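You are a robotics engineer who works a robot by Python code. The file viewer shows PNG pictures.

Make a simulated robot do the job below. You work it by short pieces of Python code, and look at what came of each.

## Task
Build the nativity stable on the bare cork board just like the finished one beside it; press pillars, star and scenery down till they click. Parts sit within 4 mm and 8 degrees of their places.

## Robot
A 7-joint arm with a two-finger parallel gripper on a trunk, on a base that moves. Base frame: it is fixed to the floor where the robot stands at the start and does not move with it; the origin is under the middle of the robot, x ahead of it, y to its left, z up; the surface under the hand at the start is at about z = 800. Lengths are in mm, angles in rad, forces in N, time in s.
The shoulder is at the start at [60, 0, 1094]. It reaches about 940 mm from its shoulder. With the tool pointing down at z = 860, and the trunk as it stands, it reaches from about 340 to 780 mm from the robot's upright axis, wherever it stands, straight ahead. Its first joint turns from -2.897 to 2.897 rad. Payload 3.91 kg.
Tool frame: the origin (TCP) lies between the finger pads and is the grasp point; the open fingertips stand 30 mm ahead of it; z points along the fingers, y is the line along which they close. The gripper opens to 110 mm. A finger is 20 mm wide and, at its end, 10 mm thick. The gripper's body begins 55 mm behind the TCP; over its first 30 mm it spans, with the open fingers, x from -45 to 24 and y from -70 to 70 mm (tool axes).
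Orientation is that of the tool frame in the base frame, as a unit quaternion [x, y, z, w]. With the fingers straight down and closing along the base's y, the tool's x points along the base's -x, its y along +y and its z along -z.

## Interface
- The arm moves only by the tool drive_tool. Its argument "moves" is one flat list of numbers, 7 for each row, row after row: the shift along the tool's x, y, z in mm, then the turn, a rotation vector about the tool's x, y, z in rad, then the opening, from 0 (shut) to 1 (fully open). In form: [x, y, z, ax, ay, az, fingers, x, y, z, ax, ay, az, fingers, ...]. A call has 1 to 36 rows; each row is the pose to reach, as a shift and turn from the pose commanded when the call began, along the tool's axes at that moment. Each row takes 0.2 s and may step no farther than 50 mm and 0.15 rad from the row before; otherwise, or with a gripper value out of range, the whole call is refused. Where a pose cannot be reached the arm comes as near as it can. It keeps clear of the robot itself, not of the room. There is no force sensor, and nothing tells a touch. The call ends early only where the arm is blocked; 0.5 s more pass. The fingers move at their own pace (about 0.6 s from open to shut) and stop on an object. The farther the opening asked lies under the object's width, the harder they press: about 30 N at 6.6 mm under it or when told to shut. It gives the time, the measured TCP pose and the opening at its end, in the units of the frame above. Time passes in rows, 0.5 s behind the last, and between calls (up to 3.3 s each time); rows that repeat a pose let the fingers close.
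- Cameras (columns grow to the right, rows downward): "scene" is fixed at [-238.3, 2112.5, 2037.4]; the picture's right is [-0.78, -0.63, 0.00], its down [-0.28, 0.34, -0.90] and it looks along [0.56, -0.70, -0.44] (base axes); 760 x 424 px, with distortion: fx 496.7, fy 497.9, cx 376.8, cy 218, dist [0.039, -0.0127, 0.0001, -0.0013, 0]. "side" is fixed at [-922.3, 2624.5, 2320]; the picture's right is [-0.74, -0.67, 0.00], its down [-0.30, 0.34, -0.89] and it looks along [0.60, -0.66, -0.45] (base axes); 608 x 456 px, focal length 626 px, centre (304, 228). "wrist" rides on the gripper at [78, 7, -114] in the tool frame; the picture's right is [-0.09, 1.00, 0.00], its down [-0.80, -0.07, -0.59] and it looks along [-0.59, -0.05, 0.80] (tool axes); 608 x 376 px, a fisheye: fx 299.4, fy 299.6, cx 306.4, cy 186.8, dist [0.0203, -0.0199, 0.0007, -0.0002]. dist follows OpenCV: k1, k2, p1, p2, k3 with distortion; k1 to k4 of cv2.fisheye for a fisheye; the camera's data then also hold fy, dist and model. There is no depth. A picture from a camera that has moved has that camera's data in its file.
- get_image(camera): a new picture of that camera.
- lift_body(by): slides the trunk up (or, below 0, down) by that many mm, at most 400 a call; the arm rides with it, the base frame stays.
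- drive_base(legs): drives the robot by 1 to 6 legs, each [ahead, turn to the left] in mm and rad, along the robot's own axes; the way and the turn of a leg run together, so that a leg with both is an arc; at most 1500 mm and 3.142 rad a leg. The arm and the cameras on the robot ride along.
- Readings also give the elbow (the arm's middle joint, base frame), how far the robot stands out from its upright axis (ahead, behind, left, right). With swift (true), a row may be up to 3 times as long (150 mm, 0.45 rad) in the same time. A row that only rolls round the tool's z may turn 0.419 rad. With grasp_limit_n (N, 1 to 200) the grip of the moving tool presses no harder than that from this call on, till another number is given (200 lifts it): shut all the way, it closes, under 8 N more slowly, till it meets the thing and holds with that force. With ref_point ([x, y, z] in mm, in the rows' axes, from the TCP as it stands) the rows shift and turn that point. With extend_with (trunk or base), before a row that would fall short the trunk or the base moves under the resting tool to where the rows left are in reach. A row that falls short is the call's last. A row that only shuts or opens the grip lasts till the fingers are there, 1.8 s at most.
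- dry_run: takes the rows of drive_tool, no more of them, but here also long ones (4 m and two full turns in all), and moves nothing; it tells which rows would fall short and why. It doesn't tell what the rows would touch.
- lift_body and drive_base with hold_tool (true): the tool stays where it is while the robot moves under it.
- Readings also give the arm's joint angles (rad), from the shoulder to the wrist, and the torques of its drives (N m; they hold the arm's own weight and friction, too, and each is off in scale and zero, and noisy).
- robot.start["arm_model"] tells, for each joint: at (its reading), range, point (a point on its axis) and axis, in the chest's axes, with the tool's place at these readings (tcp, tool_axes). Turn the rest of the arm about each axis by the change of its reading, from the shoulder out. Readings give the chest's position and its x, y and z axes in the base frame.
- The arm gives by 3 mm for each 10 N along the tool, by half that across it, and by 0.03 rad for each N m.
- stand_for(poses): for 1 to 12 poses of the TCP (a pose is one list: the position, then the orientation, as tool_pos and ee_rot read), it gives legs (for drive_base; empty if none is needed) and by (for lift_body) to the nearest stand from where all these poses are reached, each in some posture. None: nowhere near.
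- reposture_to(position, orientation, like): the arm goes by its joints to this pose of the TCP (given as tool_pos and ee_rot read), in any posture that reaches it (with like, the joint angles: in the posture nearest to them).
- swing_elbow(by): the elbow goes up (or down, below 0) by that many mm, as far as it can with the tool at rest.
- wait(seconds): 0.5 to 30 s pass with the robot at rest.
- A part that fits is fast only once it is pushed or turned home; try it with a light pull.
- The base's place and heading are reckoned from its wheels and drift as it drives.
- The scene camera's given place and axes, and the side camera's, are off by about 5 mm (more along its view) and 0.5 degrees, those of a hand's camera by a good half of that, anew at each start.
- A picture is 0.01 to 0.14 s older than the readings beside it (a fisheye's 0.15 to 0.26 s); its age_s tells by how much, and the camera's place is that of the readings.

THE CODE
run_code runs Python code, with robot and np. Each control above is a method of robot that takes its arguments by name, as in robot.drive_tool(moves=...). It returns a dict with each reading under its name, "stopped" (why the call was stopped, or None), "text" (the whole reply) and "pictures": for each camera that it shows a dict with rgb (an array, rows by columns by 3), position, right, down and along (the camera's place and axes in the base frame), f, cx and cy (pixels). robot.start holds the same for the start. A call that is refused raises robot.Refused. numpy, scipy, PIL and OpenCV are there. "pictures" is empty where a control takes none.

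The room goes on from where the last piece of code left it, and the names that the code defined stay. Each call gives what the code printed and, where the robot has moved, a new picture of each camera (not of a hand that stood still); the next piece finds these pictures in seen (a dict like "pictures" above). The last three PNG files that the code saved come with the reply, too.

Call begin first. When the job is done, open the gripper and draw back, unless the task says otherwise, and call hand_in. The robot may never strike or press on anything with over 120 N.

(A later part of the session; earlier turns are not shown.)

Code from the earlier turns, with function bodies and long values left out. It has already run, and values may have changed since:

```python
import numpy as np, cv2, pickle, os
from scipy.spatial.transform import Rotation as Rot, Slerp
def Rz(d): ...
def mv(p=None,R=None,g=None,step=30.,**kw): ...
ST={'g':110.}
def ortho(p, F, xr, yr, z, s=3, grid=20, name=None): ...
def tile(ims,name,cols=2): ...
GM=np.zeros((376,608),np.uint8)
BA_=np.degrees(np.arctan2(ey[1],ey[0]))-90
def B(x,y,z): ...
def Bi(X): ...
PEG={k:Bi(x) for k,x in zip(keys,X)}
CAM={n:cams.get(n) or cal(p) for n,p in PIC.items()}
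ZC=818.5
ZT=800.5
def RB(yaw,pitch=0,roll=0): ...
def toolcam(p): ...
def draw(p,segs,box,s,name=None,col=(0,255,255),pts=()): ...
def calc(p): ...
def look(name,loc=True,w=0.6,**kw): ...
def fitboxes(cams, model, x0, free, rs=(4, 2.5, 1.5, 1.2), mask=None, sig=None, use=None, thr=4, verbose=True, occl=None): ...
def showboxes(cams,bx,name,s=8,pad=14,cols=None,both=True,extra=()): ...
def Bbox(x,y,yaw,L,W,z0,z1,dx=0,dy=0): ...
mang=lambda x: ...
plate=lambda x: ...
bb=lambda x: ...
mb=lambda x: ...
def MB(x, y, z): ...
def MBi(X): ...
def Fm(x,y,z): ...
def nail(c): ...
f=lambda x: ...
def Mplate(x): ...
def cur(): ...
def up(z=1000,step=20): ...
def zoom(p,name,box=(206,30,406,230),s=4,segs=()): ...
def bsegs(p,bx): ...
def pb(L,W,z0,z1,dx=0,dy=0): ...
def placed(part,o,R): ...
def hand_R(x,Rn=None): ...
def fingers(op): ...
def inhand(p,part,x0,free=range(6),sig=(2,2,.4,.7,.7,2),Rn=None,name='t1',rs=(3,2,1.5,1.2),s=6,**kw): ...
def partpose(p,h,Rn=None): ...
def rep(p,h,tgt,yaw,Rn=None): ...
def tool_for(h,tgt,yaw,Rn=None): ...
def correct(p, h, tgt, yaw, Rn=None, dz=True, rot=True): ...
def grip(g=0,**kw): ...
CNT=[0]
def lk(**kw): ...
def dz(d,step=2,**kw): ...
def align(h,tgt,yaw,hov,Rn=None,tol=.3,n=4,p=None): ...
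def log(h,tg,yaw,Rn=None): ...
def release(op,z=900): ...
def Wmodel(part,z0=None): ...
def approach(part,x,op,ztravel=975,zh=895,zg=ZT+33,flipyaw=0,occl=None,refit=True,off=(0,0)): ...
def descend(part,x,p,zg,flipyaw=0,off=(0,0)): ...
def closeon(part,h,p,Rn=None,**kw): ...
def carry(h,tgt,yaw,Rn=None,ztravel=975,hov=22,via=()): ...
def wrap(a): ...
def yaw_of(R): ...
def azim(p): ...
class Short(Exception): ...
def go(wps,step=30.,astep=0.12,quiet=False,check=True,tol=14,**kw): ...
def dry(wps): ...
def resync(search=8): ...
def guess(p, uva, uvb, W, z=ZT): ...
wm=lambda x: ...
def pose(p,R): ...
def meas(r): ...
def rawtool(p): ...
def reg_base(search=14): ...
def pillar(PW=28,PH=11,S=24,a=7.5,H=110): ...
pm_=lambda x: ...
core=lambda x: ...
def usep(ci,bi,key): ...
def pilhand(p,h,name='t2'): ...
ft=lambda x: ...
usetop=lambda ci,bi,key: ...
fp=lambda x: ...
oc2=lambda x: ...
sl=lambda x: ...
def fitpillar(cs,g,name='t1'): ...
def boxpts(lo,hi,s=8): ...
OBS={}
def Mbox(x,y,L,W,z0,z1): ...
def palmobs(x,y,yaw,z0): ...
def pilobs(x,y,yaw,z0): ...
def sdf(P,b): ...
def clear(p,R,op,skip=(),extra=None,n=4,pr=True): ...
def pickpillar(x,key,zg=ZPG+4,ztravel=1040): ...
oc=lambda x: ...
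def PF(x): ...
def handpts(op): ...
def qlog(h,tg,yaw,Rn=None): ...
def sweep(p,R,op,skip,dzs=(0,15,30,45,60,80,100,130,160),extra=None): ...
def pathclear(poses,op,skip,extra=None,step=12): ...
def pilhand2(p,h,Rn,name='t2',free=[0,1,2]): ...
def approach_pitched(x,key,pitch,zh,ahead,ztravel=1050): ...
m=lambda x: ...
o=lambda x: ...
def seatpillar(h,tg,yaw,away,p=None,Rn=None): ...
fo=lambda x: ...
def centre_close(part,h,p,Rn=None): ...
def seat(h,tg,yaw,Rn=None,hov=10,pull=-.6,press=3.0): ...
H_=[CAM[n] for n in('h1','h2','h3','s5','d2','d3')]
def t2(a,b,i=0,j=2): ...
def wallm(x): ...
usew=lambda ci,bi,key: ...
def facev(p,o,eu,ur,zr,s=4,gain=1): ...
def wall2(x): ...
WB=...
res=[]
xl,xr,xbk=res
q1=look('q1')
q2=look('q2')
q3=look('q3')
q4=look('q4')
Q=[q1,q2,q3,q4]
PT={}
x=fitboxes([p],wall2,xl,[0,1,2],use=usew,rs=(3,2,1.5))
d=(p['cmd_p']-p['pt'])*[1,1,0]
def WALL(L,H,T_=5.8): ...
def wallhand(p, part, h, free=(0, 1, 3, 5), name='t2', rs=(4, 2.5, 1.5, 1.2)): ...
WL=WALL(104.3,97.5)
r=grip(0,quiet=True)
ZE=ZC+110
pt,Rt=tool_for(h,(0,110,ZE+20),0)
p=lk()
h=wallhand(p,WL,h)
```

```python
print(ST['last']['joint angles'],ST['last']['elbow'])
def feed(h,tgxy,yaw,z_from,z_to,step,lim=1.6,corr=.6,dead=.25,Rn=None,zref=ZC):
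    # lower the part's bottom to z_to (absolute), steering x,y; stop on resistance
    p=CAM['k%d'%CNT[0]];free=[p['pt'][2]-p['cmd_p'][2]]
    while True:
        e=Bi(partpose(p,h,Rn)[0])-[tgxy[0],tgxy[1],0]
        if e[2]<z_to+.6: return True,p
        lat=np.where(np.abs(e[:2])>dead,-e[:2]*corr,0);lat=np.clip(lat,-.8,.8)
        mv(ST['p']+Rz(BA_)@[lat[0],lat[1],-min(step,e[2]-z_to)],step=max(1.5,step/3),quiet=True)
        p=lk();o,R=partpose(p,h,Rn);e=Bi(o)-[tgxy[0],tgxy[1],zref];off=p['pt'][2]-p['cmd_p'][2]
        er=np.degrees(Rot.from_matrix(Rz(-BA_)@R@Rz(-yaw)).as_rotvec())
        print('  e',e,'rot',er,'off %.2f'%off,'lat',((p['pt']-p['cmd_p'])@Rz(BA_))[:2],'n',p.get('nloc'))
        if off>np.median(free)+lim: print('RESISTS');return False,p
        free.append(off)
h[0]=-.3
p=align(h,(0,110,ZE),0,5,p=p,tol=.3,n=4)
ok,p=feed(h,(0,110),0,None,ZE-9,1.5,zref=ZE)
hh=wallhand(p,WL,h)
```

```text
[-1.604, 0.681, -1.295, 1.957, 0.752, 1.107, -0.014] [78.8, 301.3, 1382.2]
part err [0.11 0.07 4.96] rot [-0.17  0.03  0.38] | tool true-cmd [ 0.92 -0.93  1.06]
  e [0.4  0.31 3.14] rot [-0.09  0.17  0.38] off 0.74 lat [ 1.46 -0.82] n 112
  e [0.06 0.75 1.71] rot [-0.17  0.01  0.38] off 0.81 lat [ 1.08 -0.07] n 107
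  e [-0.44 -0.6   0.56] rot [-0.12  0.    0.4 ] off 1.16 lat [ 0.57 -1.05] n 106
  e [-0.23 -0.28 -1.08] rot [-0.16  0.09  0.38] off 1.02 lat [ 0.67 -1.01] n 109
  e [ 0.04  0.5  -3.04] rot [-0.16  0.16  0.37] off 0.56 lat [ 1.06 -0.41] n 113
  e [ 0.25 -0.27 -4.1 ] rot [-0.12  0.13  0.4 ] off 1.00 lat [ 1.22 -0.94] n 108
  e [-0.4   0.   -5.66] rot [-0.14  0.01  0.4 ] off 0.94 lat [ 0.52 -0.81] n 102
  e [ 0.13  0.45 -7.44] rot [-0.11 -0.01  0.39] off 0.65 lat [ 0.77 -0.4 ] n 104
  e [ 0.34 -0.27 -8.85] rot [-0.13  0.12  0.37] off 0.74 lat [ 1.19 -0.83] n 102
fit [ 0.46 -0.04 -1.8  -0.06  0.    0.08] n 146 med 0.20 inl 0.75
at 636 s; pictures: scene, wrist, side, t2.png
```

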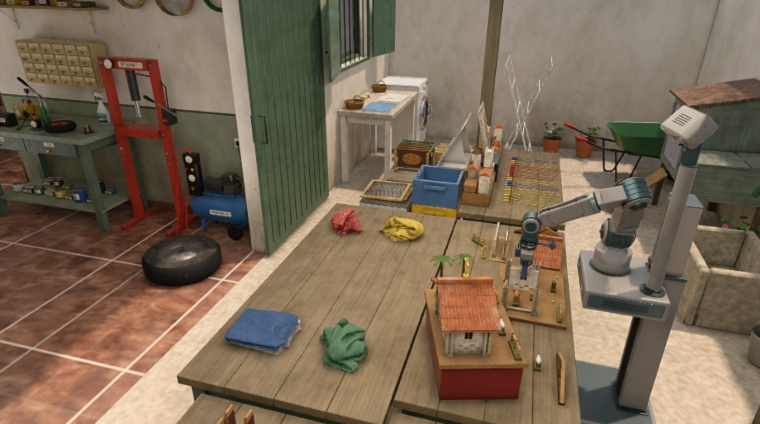

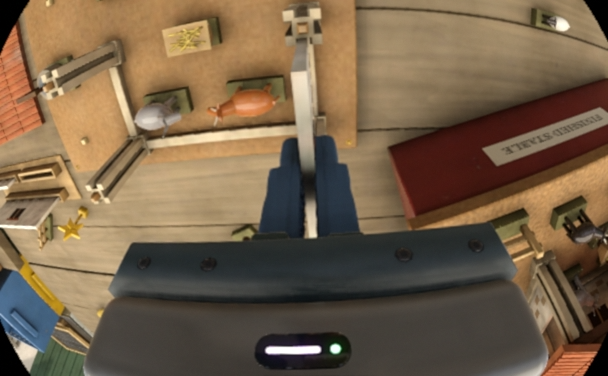

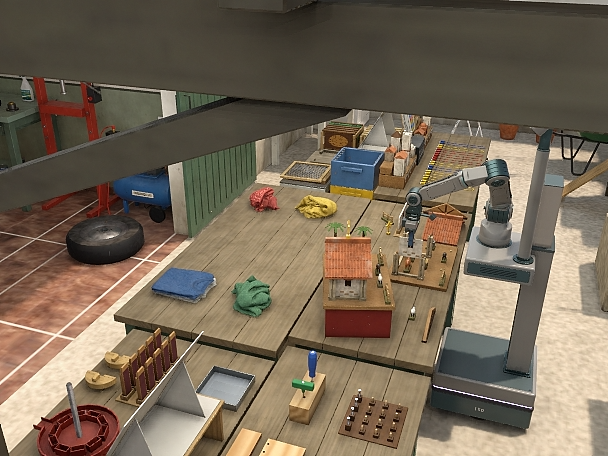

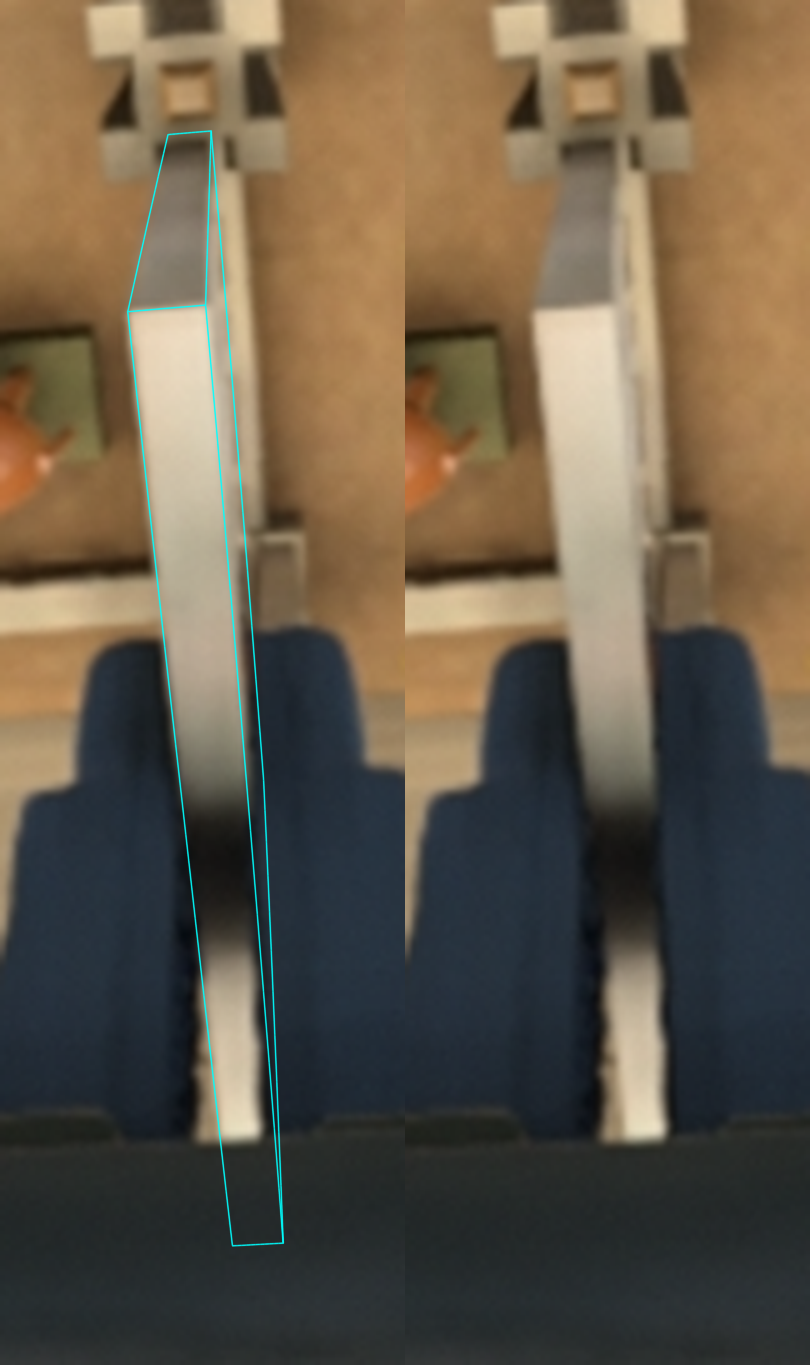

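```python
h[0]=.2
ok,p=feed(h,(0,110),0,None,ZC+11+4,4,corr=.4,lim=1.8,zref=ZC+11)
if ok: ok,p=feed(h,(0,110),0,None,ZC+11-4,1,corr=.3,lim=1.2,zref=ZC+11)
hh=wallhand(p,WL,h)
```

```text
e [-0.36 -0.19 86.43] rot [-0.01  0.08  0.31] off 1.03 lat [ 0.93 -1.05] n 105
  e [-0.43 -0.13 82.41] rot [-0.12 -0.16  0.35] off 1.00 lat [ 0.32 -0.8 ] n 101
  e [-0.41  0.16 77.93] rot [-0.19 -0.02  0.39] off 0.53 lat [ 0.4  -0.41] n 103
  e [-0.33  0.23 74.8 ] rot [-0.17  0.04  0.36] off 1.40 lat [ 0.41 -0.36] n 106
  e [-0.25  0.34 70.09] rot [-0.27  0.07  0.29] off 0.68 lat [ 0.42 -0.08] n 108
  e [ 0.28 -0.23 66.04] rot [-0.05  0.04  0.28] off 0.63 lat [ 0.89 -0.89] n 106
  e [-0.07 -0.59 62.26] rot [-0.3  -0.08  0.12] off 0.86 lat [ 0.45 -0.83] n 109
  e [ 0.21 -0.63 58.64] rot [-0.32 -0.05  0.17] off 1.24 lat [ 0.78 -1.07] n 107
  e [ 0.24 -0.21 54.07] rot [-0.57 -0.13  0.28] off 0.66 lat [ 0.68 -0.48] n 107
  e [-0.19 -0.43 49.78] rot [-0.37 -0.18  0.23] off 0.37 lat [ 0.16 -1.03] n 106
  e [-0.09 -0.13 45.52] rot [-0.51 -0.09  0.28] off 0.11 lat [ 0.42 -0.67] n 106
  e [-0.09  0.46 41.93] rot [-0.16  0.03  0.11] off 0.52 lat [ 0.61 -0.67] n 111
  e [-0.16  0.38 38.98] rot [-0.13 -0.    0.17] off 1.58 lat [ 0.5  -0.62] n 107
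  e [ 0.1   0.34 33.86] rot [-0.11  0.03  0.17] off 0.46 lat [ 0.8  -0.53] n 111
  e [-0.06 -0.4  29.8 ] rot [0.01 0.   0.17] off 0.40 lat [ 0.6  -1.34] n 109
  e [ 0.05 -0.25 26.11] rot [-0.07 -0.02  0.23] off 0.70 lat [ 0.69 -1.22] n 108
  e [-0.22 -0.23 22.73] rot [-0.09  0.03  0.22] off 1.33 lat [ 0.49 -1.26] n 112
  e [-0.1   0.29 18.77] rot [-0.13 -0.    0.16] off 1.36 lat [ 0.55 -0.68] n 104
  e [-0.31 -0.05 14.4 ] rot [-0.07 -0.01  0.22] off 0.99 lat [ 0.34 -1.  ] n 100
  e [ 0.01  0.16 10.25] rot [-0.08  0.02  0.2 ] off 0.85 lat [ 0.58 -0.77] n 98
  e [ 0.3  -0.36  5.63] rot [-0.08 -0.    0.21] off 0.22 lat [ 0.83 -1.3 ] n 96
  e [-0.17  0.11  4.26] rot [-0.12 -0.01  0.21] off 0.48 lat [ 0.46 -0.9 ] n 95
  e [-0.11  0.18  3.02] rot [-0.09 -0.    0.17] off 0.25 lat [ 0.54 -0.88] n 94
  e [-0.16  0.2   3.03] rot [-0.1  -0.04  0.18] off 1.25 lat [ 0.43 -0.84] n 95
  e [-0.05  0.24  1.76] rot [-0.1  -0.    0.15] off 0.99 lat [ 0.6  -0.81] n 98
  e [-0.01  0.25  0.54] rot [-0.1  -0.05  0.15] off 0.76 lat [ 0.57 -0.79] n 94
  e [ 0.02  0.27 -0.63] rot [-0.08 -0.02  0.17] off 0.59 lat [ 0.64 -0.82] n 94
  e [-0.42  0.19 -0.82] rot [-0.06 -0.11  0.2 ] off 1.40 lat [ 0.06 -0.84] n 93
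  e [-0.38  0.01 -1.08] rot [ 0.03 -0.13  0.28] off 2.14 lat [-0.07 -1.18] n 93
RESISTS
fit [ 2.28 -0.12 -1.8   0.26  0.    0.35] n 127 med 0.27 inl 0.74
at 674 s; pictures: scene, wrist, side, t2.png
```

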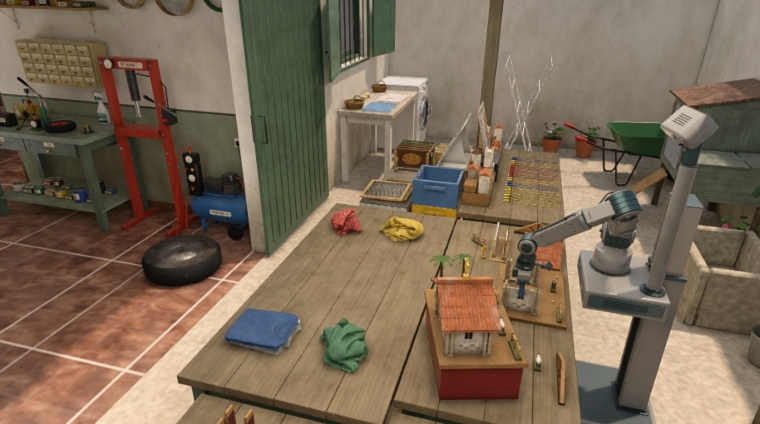

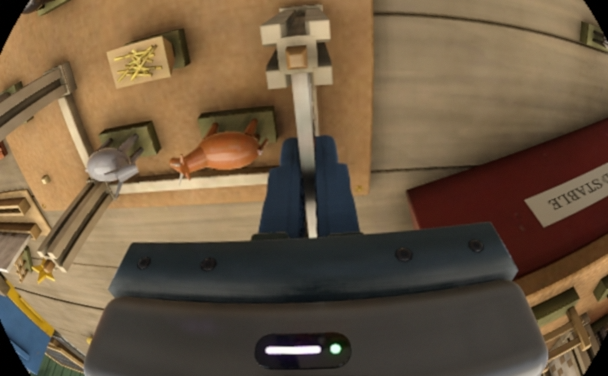

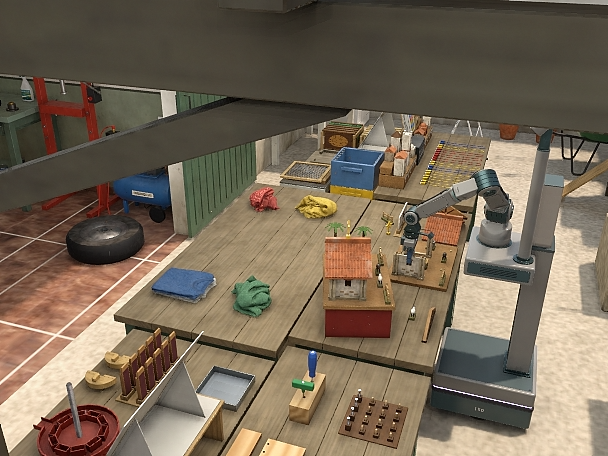

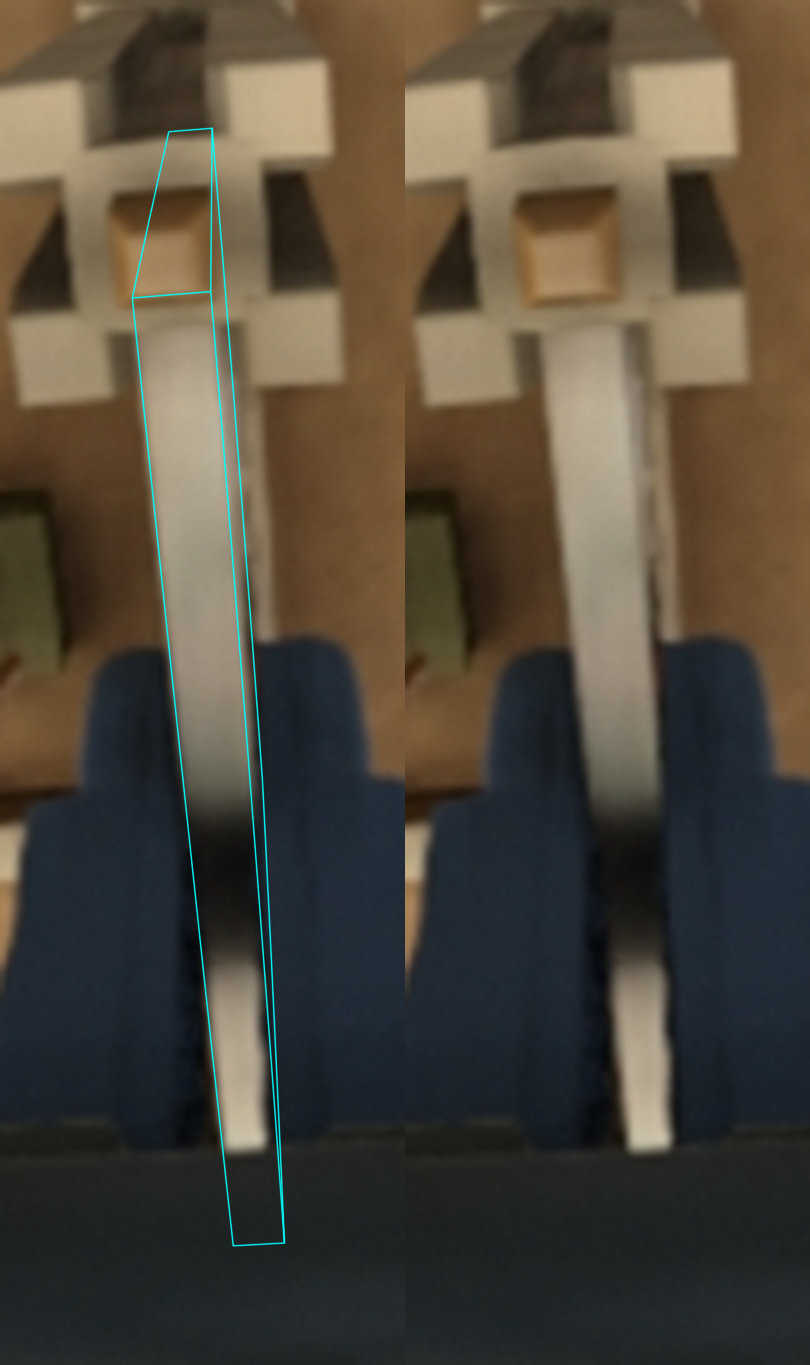

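```python
dz(1,1);release(18,1030);OBS['wallL']=[Bbox(0,110,0,104,6,ZC+11,ZC+108)]
r=robot.swing_elbow(by=100);ST['last']=r;print(r['joint angles'],r['elbow'])
print(sweep(B(xbk[0],xbk[1]+35,900),RB(-90),24,('wb','table')),sweep(B(60,35,ZC+11+96),RB(-90),20,('table',)))
go([(B(60,-200,1030),RB(-45),None),(B(xbk[0],xbk[1]+35,1020),RB(-90),None),(B(xbk[0],xbk[1]+35,950),None,24,20)],quiet=True);p=lk()
x=fitboxes([p],wall2,xbk,[0,1,2],use=usew,rs=(4,2,1.5));print(p['nloc'],p['pt']-p['cmd_p'])
d=(p['cmd_p']-p['pt'])*[1,1,0]
go([(B(x[0],x[1]+35,950)+d,RB(x[2]),None),(B(x[0],x[1]+35,900)+d,None,None,8)],quiet=True);p=lk();print(p['nloc'],Bi(p['pt']))
WBK=WALL(204.4,97)
h=wallhand(p,WBK,np.array([-35,0,900-901.6+97,0,0,0.]),(0,1,5),'t1')
```

```text
[-0.899, 0.347, -0.286, 1.969, 0.124, 0.843, 0.541] [202.2, 217.8, 1439.8]
[(42.4, 'finger', 'fenceB'), (42.6, 'finger', 'rack'), (48.8, 'finger', 'wr')] [(17.0, 'finger', 'ox'), (35.5, 'finger', 'donkey'), (52.0, 'finger', 'PBL')]
locate: too few 0
fit [ 133.76 -430.25  -90.1   205.03    6.53  901.78   75.  ] n 284 med 0.17 inl 0.88
0 [-0.43  0.53 -0.83]
locate: too few 0
0 [ 134.78 -395.59  899.85]
fit [-32.89  -0.78  -1.6    0.     0.     0.24] n 215 med 0.41 inl 0.59
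at 687 s; pictures: scene, wrist, side, t1.png
```

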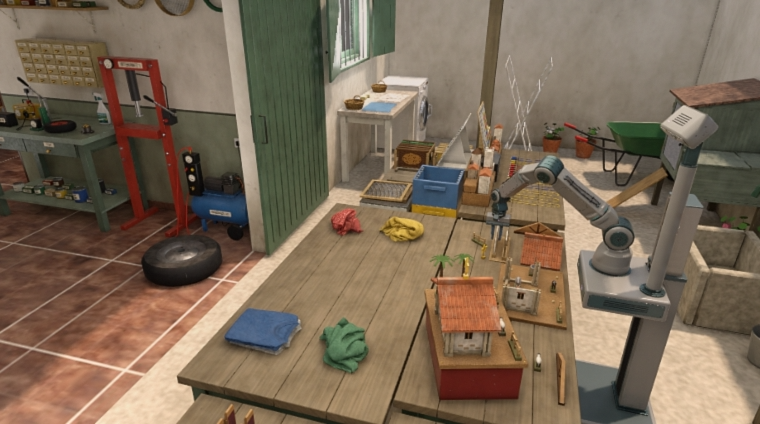

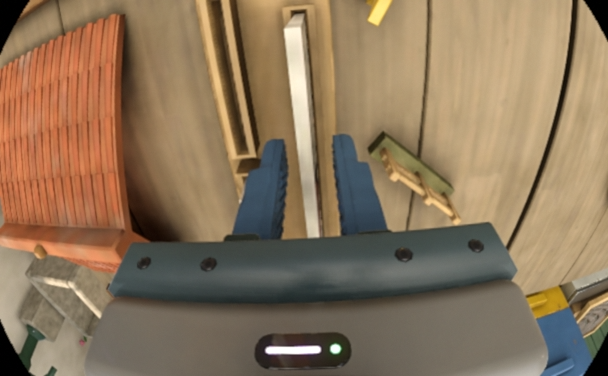

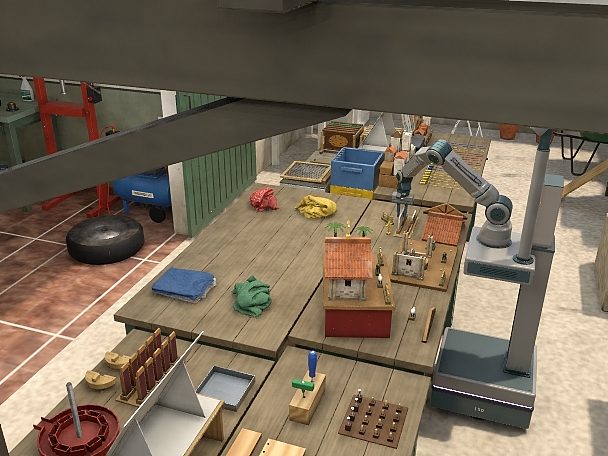

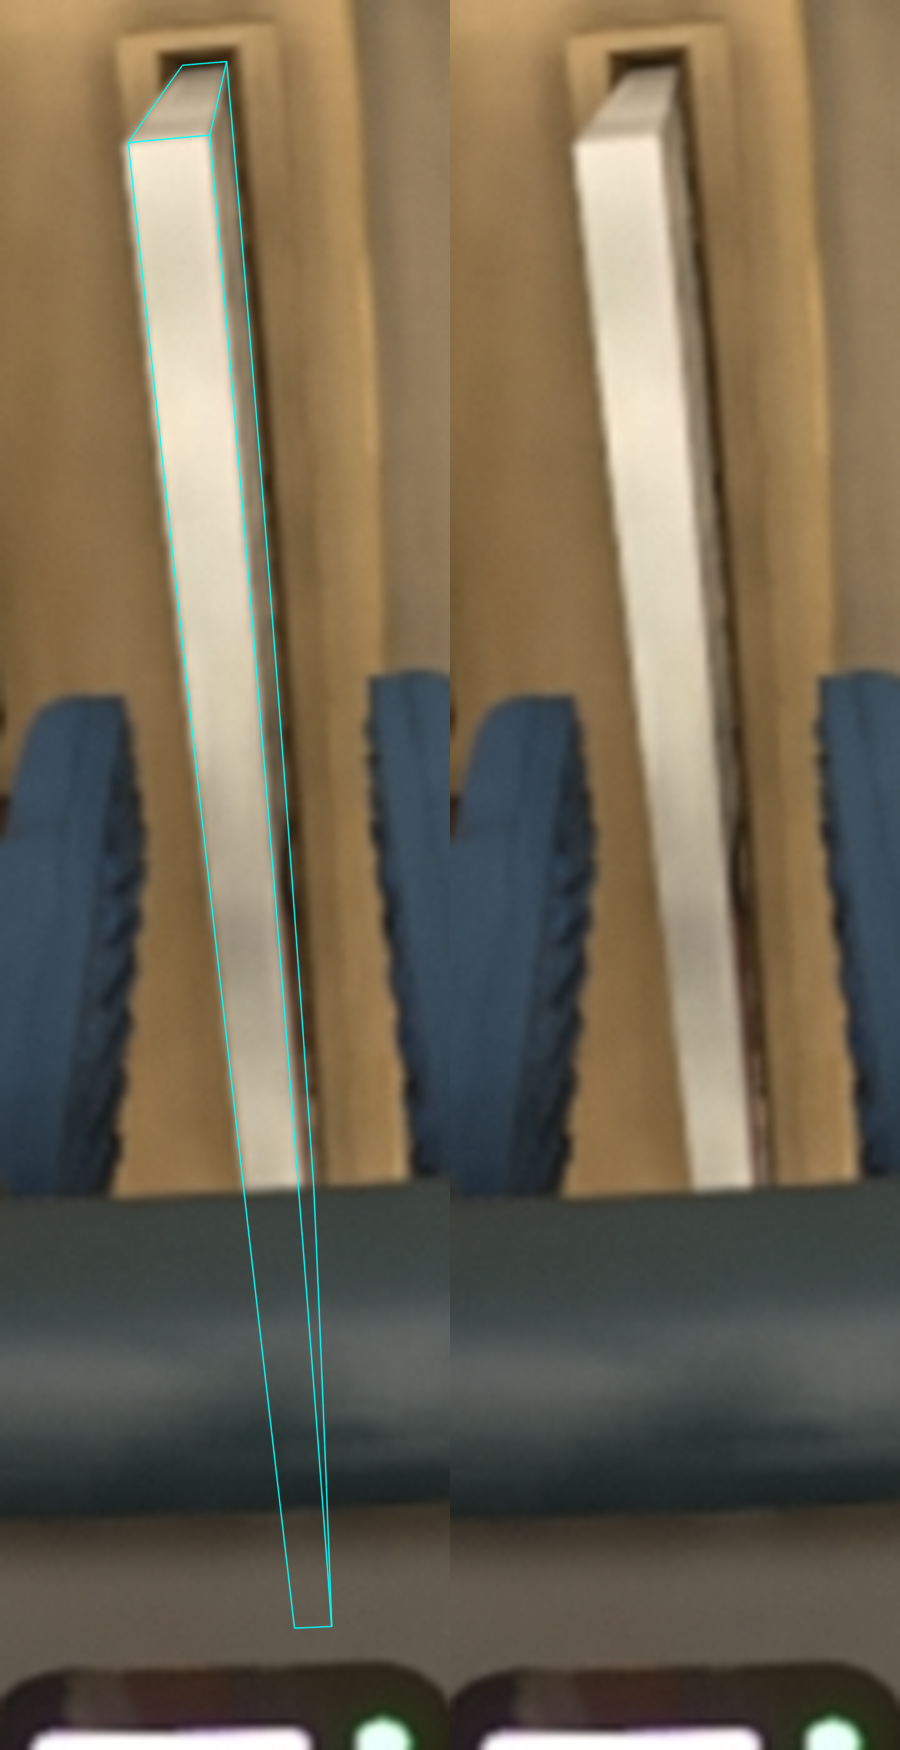

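```python
mv(ST['p']+ST['R']@[0,-.7,0],quiet=True)
r=grip(0,quiet=True);print(r['opening']);OBS.pop('wb')
h[1]=.1;p=lk();h=wallhand(p,WBK,h,(0,1,5),None)
go([up(935,4),up(1075,15)],quiet=True)
pt,Rt=tool_for(h,(60,0,ZE+22),-90)
go([(np.array([pt[0],pt[1],1075]),Rt,None,20),(pt,None,None,10)],quiet=True)
p=lk();h=wallhand(p,WBK,h);print(h);rep(p,h,(60,0,ZE),-90);print(p['nloc'])
draw(p,bsegs(p,placed(WBK,*partpose(p,h))),(270,0,330,60),14,'t1')
```

```text
5.4
locate: too few 0
fit [-33.67  -0.3   -1.6    0.     0.     0.35] n 149 med 0.39 inl 0.62
fit [-33.63  -0.02  -1.6   -0.24   0.     0.07] n 150 med 0.31 inl 0.65
[-33.63   0.38  95.4   -0.24   0.     0.07]
part err [ 1.86 -0.91 23.3 ] rot [-0.03 -0.23  0.43] | tool true-cmd [ 1.1  -0.91  1.29]
136
at 699 s; pictures: scene, wrist, side, t2.png, t1.png
```

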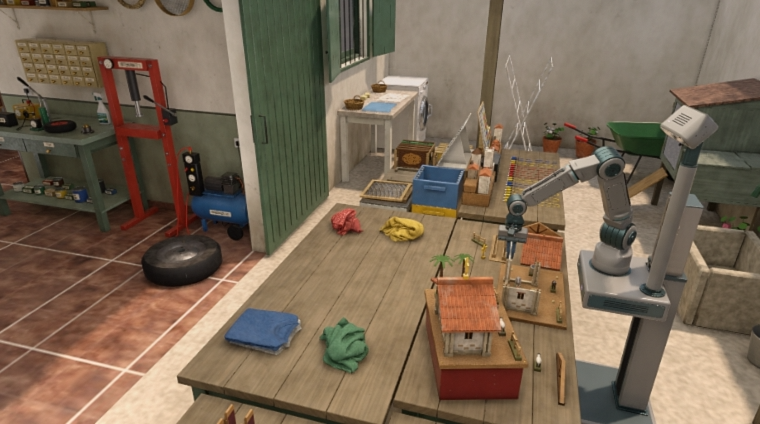

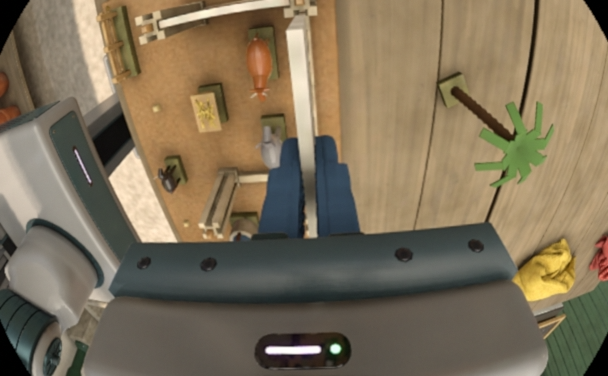

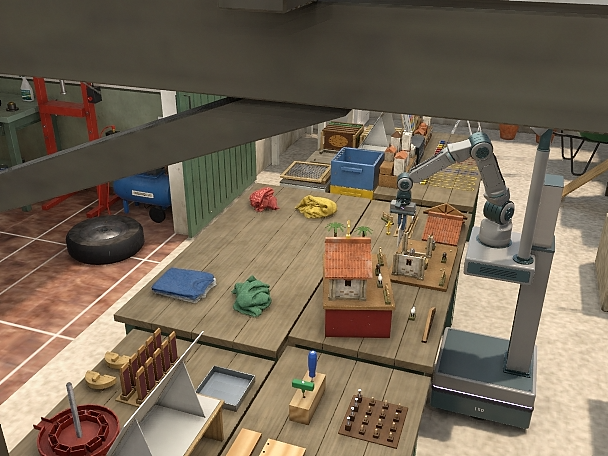

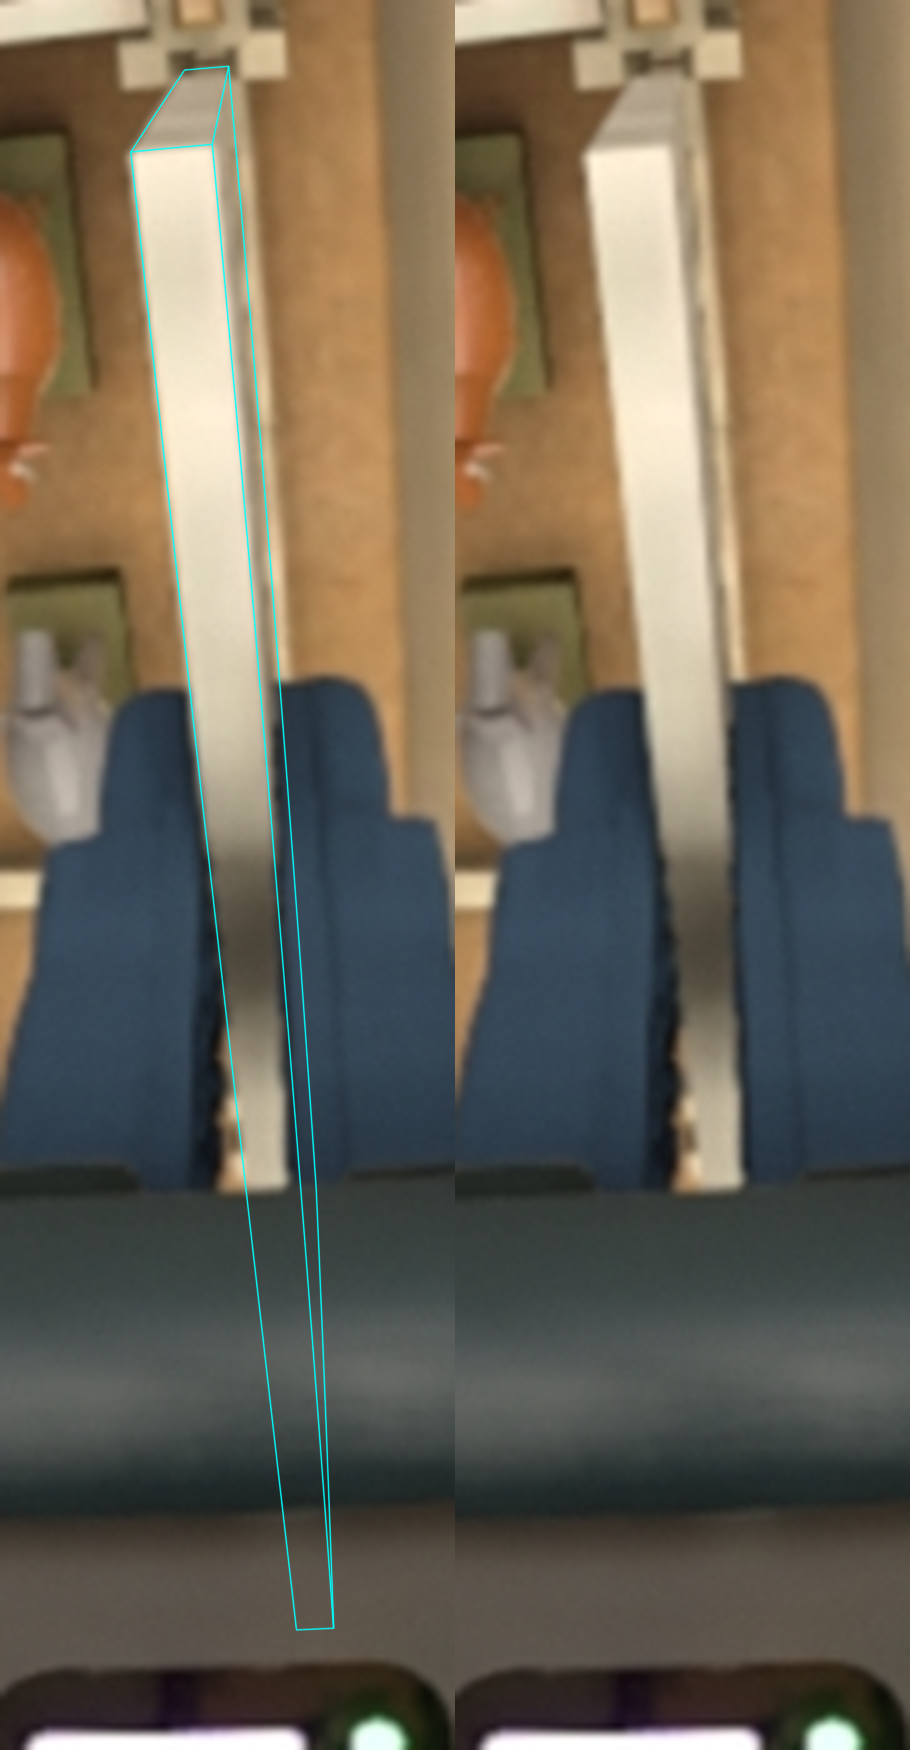

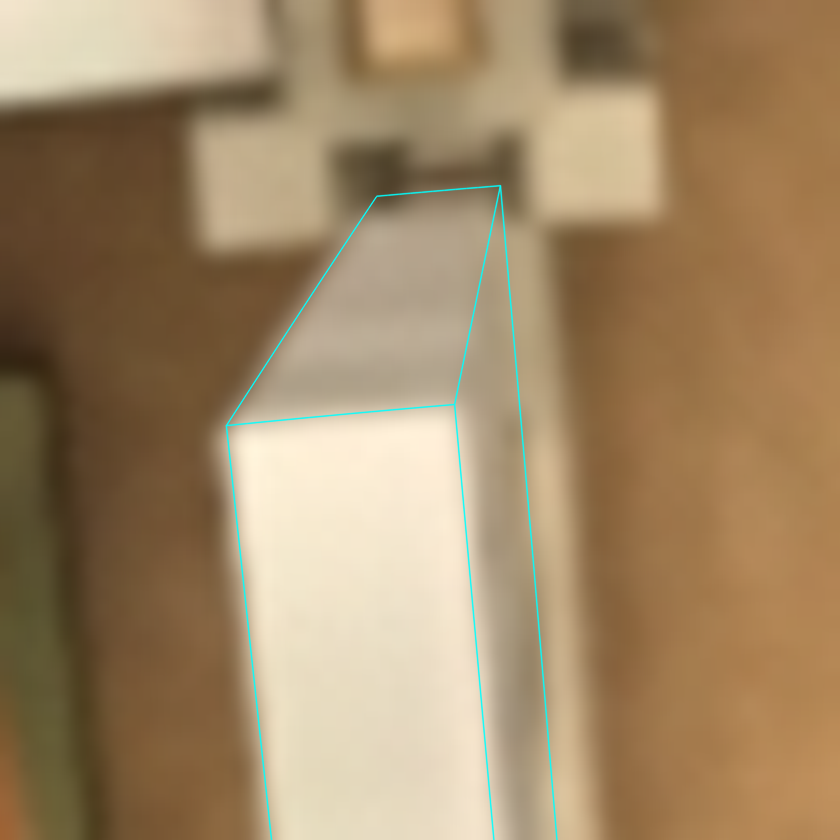

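```python
def align2(h,tgt,yaw,hov,Rn=None,tol=.3,rtol=(.3,.3,.2),n=8,p=None):
    t=(tgt[0],tgt[1],tgt[2]+hov);p=p or lk()
    for i in range(n):
        e,er=rep(p,h,tgt,yaw,Rn);rok=(np.abs(er)<rtol).all()
        if rok and np.hypot(e[0],e[1])<tol and abs(e[2]-hov)<1.5: break
        w=correct(p,h,t,yaw,Rn,rot=not rok)
        if i>1 and rok: w=(ST['p']+(w[0]-ST['p'])*.7,w[1],None)
        go([w],step=6,quiet=True);p=lk()
    return p
WBK=WALL(204.4,97,6);h=wallhand(p,WBK,h,name=None);h[0]-=.25
p=align2(h,(60,0,ZE),-90,5,p=p)
ok,p=feed(h,(60,0),-90,None,ZE-9,1.5,zref=ZE,corr=.45)
```

```text
fit [-33.63   0.09  -1.6   -0.18   0.     0.05] n 150 med 0.17 inl 0.92
part err [ 1.88 -1.16 23.3 ] rot [-0.03 -0.18  0.45] | tool true-cmd [ 1.1  -0.91  1.29]
part err [0.82 0.57 5.56] rot [-0.08 -0.12 -0.01] | tool true-cmd [ 1.72 -0.21  1.79]
part err [-0.09 -0.75  4.96] rot [-0.01 -0.12 -0.02] | tool true-cmd [ 1.62 -1.08  1.8 ]
part err [-0.3   0.59  4.73] rot [-0.05 -0.14 -0.  ] | tool true-cmd [ 1.31 -0.2   1.51]
part err [ 0.12 -0.27  5.17] rot [-0.04 -0.1  -0.02] | tool true-cmd [ 1.6  -0.65  1.77]
  e [ 0.07 -0.08  3.85] rot [-0.02 -0.14 -0.01] off 1.97 lat [ 1.48 -0.63] n 139
  e [-0.33  0.13  2.3 ] rot [-0.04 -0.17 -0.01] off 1.90 lat [ 1.03 -0.39] n 141
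  e [ 0.1  -0.46  0.26] rot [-0.07 -0.12 -0.01] off 1.34 lat [ 1.4  -0.93] n 140
  e [ 0.21 -0.03 -1.16] rot [-0.07 -0.16  0.01] off 1.42 lat [ 1.42 -0.71] n 140
  e [-0.9   0.79 -2.56] rot [-0.01 -0.13 -0.01] off 1.55 lat [0.37 0.03] n 139
  e [-0.26 -0.01 -4.51] rot [-0.03 -0.12 -0.01] off 1.10 lat [ 0.63 -0.39] n 143
  e [-0.13  0.45 -5.35] rot [-0.04 -0.11 -0.01] off 1.75 lat [0.66 0.08] n 143
  e [ 0.28 -0.14 -7.64] rot [-0.05 -0.12 -0.01] off 0.95 lat [ 1.06 -0.28] n 140
  e [ 0.39  0.17 -7.73] rot [-0.04 -0.15 -0.  ] off 2.23 lat [1.22 0.02] n 143
  e [-0.15  0.04 -9.09] rot [-0.03 -0.24 -0.01] off 2.15 lat [ 0.72 -0.14] n 144
at 715 s; pictures: scene, wrist, side
```

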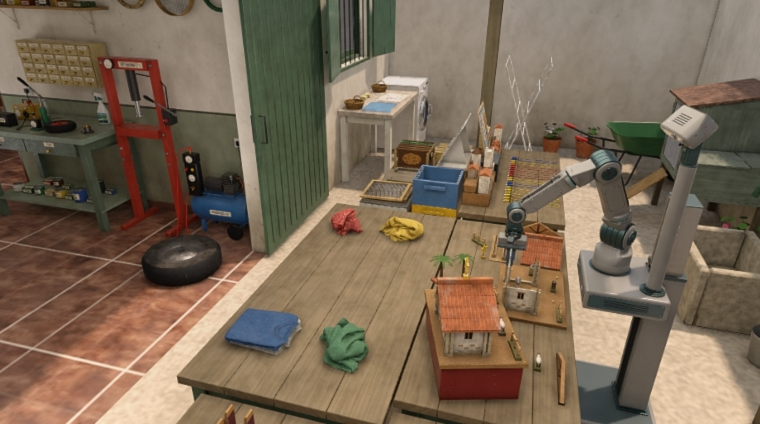

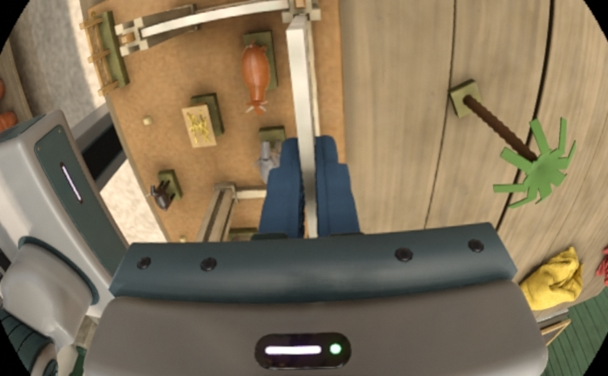

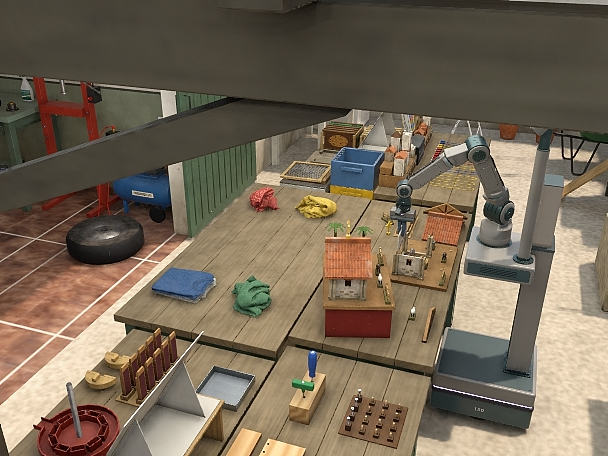

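```python
hh=wallhand(p,WBK,h,name=None)
draw(p,bsegs(p,placed(WBK,*partpose(p,h))),(270,0,330,60),10,'t1')
assert abs(hh[0]+33.63)<.6
for zt in (ZE-30,ZE-60):
    ok,p=feed(h,(60,0),-90,None,zt,4,corr=.4,lim=1.7,zref=ZC+11)
    hh=wallhand(p,WBK,h,name=None)
    assert ok and abs(hh[0]+33.63)<.6
draw(p,bsegs(p,placed(WBK,*partpose(p,h))),(270,0,330,60),10,'t2')
```

```text
fit [-33.64   0.12  -1.6   -0.3    0.     0.03] n 149 med 0.16 inl 0.91
  e [ 0.09  0.01 85.47] rot [-0.03 -0.12 -0.01] off 1.71 lat [ 1.16 -0.17] n 147
  e [-0.16 -0.46 81.79] rot [-0.05 -0.12 -0.01] off 2.02 lat [ 0.91 -0.61] n 145
  e [-0.17  0.13 77.62] rot [-0.02 -0.15 -0.01] off 1.86 lat [ 0.85 -0.24] n 142
  e [ 0.47  0.02 72.46] rot [-0.03 -0.1  -0.02] off 0.70 lat [ 1.59 -0.34] n 144
  e [ 0.69  0.46 69.6 ] rot [-0.02 -0.09 -0.03] off 1.31 lat [2.01 0.07] n 140
  e [-0.07  0.26 68.52] rot [-0.04 -0.12 -0.01] off 0.81 lat [1.47 0.09] n 141
fit [-33.66   0.08  -1.6   -0.17   0.     0.06] n 142 med 0.15 inl 0.93
  e [-0.18 -0.28 64.65] rot [-0.04 -0.16 -0.01] off 0.95 lat [ 1.28 -0.33] n 146
  e [-0.18 -0.01 60.63] rot [ 0.02 -0.29 -0.02] off 0.97 lat [ 1.08 -0.29] n 143
  e [ 0.12 -0.29 57.05] rot [-0.02 -0.13 -0.01] off 1.36 lat [ 1.64 -0.49] n 138
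  e [-0.08 -0.02 52.47] rot [-0.02 -0.11 -0.02] off 0.77 lat [ 1.47 -0.34] n 137
  e [-0.16  0.24 48.4 ] rot [-0.01 -0.13 -0.04] off 0.71 lat [ 1.37 -0.09] n 139
  e [-0.2  -0.44 44.89] rot [ 0.   -0.24 -0.02] off 1.21 lat [ 1.14 -0.79] n 139
  e [-0.26  0.3  40.97] rot [-0.07 -0.17 -0.01] off 1.25 lat [ 1.18 -0.11] n 137
  e [-0.2   0.51 39.6 ] rot [-0.06 -0.14  0.  ] off 1.85 lat [1.19 0.2 ] n 134
  e [-0.16  0.66 38.09] rot [-0.06 -0.13 -0.01] off 0.95 lat [1.26 0.55] n 132
fit [-33.65   0.03  -1.6    0.06   0.     0.09] n 146 med 0.18 inl 0.91
at 735 s; pictures: scene, wrist, side, t1.png, t2.png
```

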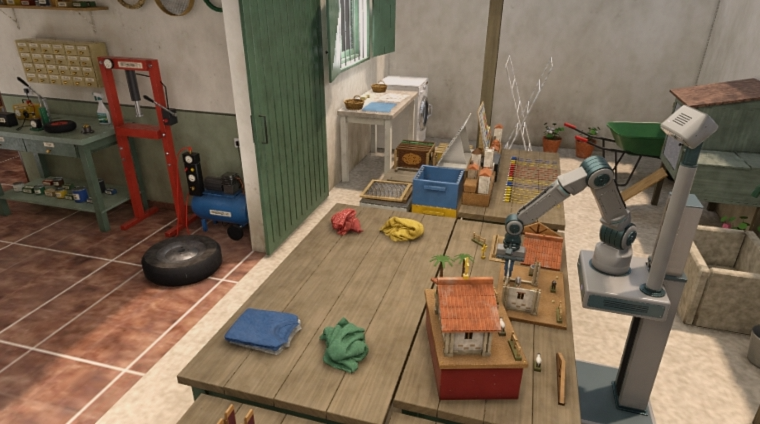

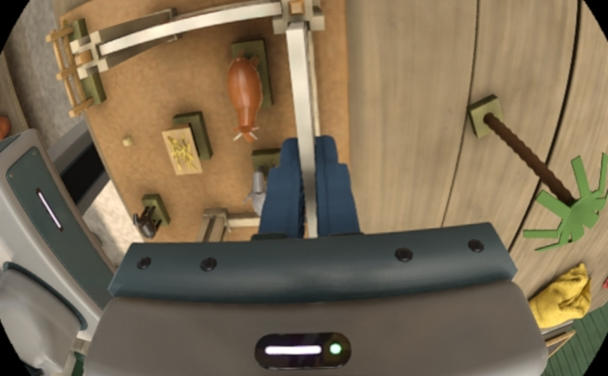

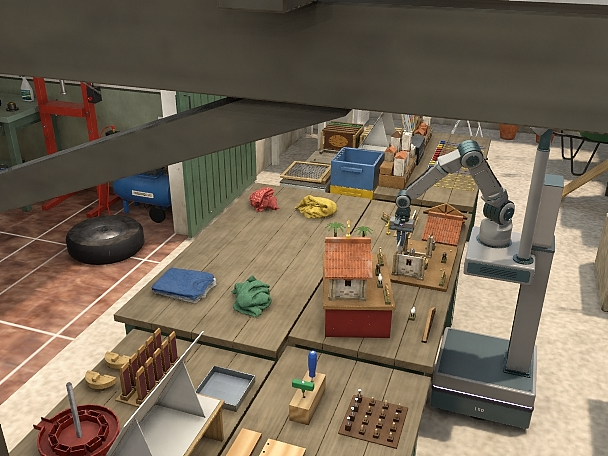

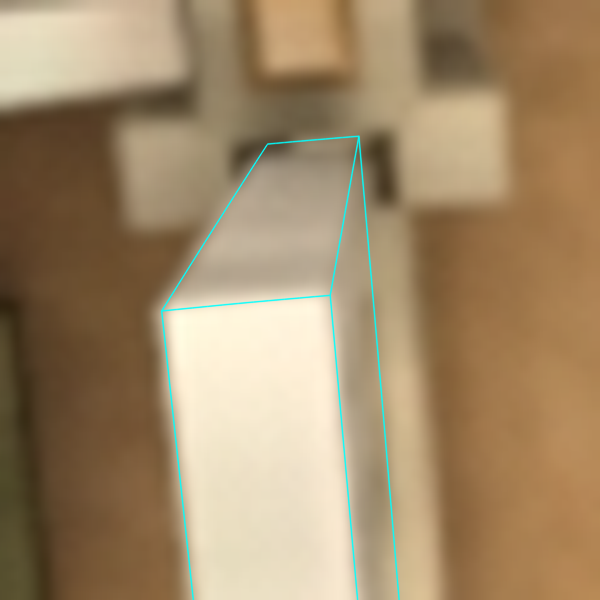

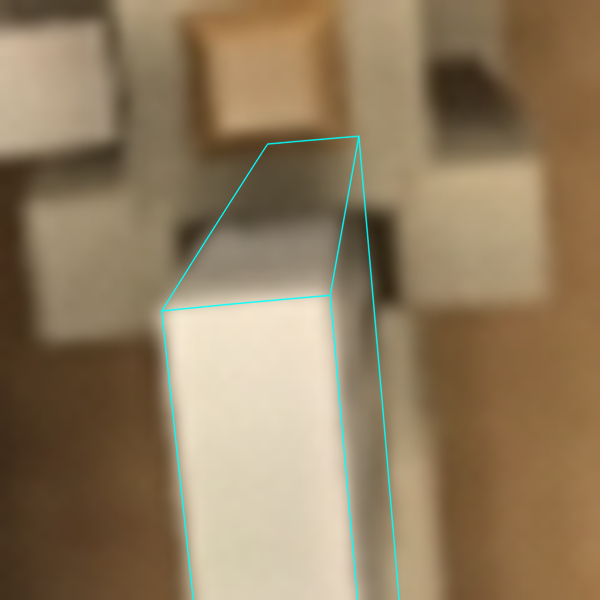

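```python
ok,p=feed(h,(60,0),-90,None,ZC+11+3,4,corr=.4,lim=1.7,zref=ZC+11)
assert ok
ok,p=feed(h,(60,0),-90,None,ZC+11-4,1,corr=.3,lim=1.2,zref=ZC+11)
e=Bi(partpose(p,h)[0])[2]-ZC-11;assert not ok and abs(e)<1.6,e
dz(1,1);release(18,1030);OBS['wallB']=[Bbox(60,0,0,6,204,ZC+11,ZC+108)]
print(sweep(B(xr[0],xr[1],863),RB(-90),24,('wr','table')),sweep(B(0,-110,ZC+11+58),RB(0),18,('table',)))
go([(B(xr[0],xr[1],1020),RB(-90),None),(B(xr[0],xr[1],910),None,24,20)],quiet=True);p=lk()
x=fitboxes([p],wall2,xr,[0,1,2],use=usew,rs=(4,2,1.5));print(p['nloc'],p['pt']-p['cmd_p'])
d=(p['cmd_p']-p['pt'])*[1,1,0]
go([(B(x[0],x[1],910)+d,RB(x[2]),None),(B(x[0],x[1],863)+d,None,None,8)],quiet=True);p=lk();print(p['nloc'],Bi(p['pt']),meas(ST['last'])[0][2])
WR=WALL(104.3,47,6)
h=wallhand(p,WR,np.array([0,0,863-851.3+47,0,0,0.]),(0,1,5),'t1')
```

```text
e [-0.2  -0.17 33.84] rot [-0.05 -0.14 -0.02] off 0.70 lat [ 1.2  -0.04] n 135
  e [-0.23 -0.06 30.05] rot [-0.08 -0.1  -0.03] off 0.89 lat [1.25 0.12] n 132
  e [-0.29 -0.49 26.79] rot [ 0.02 -0.26 -0.01] off 1.69 lat [ 0.91 -0.46] n 133
  e [-0.13 -0.43 21.53] rot [ 0.01 -0.07 -0.02] off 0.43 lat [ 1.27 -0.59] n 134
  e [ 0.33 -0.34 18.37] rot [-0.07 -0.11 -0.01] off 1.22 lat [ 1.65 -0.54] n 125
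  e [ 0.28 -0.41 14.22] rot [ 0.02 -0.07 -0.03] off 1.13 lat [ 1.81 -0.9 ] n 127
  e [-0.02 -0.26 10.54] rot [-0.09 -0.09 -0.02] off 1.38 lat [ 1.59 -0.73] n 125
  e [0.03 0.36 6.08] rot [-0.1  -0.11 -0.  ] off 0.91 lat [ 1.59 -0.19] n 124
  e [-0.1   0.43  2.61] rot [-0.06 -0.18 -0.  ] off 0.54 lat [ 1.34 -0.03] n 124
  e [-0.15  0.65  2.17] rot [-0.08 -0.13  0.01] off 1.09 lat [1.38 0.34] n 123
  e [-0.16 -0.33  0.77] rot [-0.06 -0.26 -0.  ] off 0.71 lat [ 1.15 -0.48] n 124
  e [-0.18 -0.26  0.65] rot [-0.06 -0.17  0.  ] off 1.59 lat [ 1.28 -0.5 ] n 121
  e [-0.16 -0.21  0.32] rot [ 0.12 -0.12 -0.01] off 2.36 lat [ 1.39 -0.84] n 124
RESISTS
[(6.2, 'finger', 'rack'), (14.3, 'body', 'roof'), (35.9, 'finger', 'roof')] [(-0.0, 'finger', 'donkey'), (11.9, 'body', 'PBR'), (20.0, 'body', 'wallB')]
locate: too few 0
fit [  82.65 -494.48  -90.08  104.42    6.54  851.24   25.  ] n 232 med 0.17 inl 0.91
0 [ 0.47 -0.12 -0.31]
locate: too few 0
0 [  82.68 -494.69  862.91] 862.4999999999999
fit [ 0.25  0.51 11.7   0.    0.    0.2 ] n 255 med 0.35 inl 0.72
at 763 s; pictures: scene, wrist, side, t1.png
```

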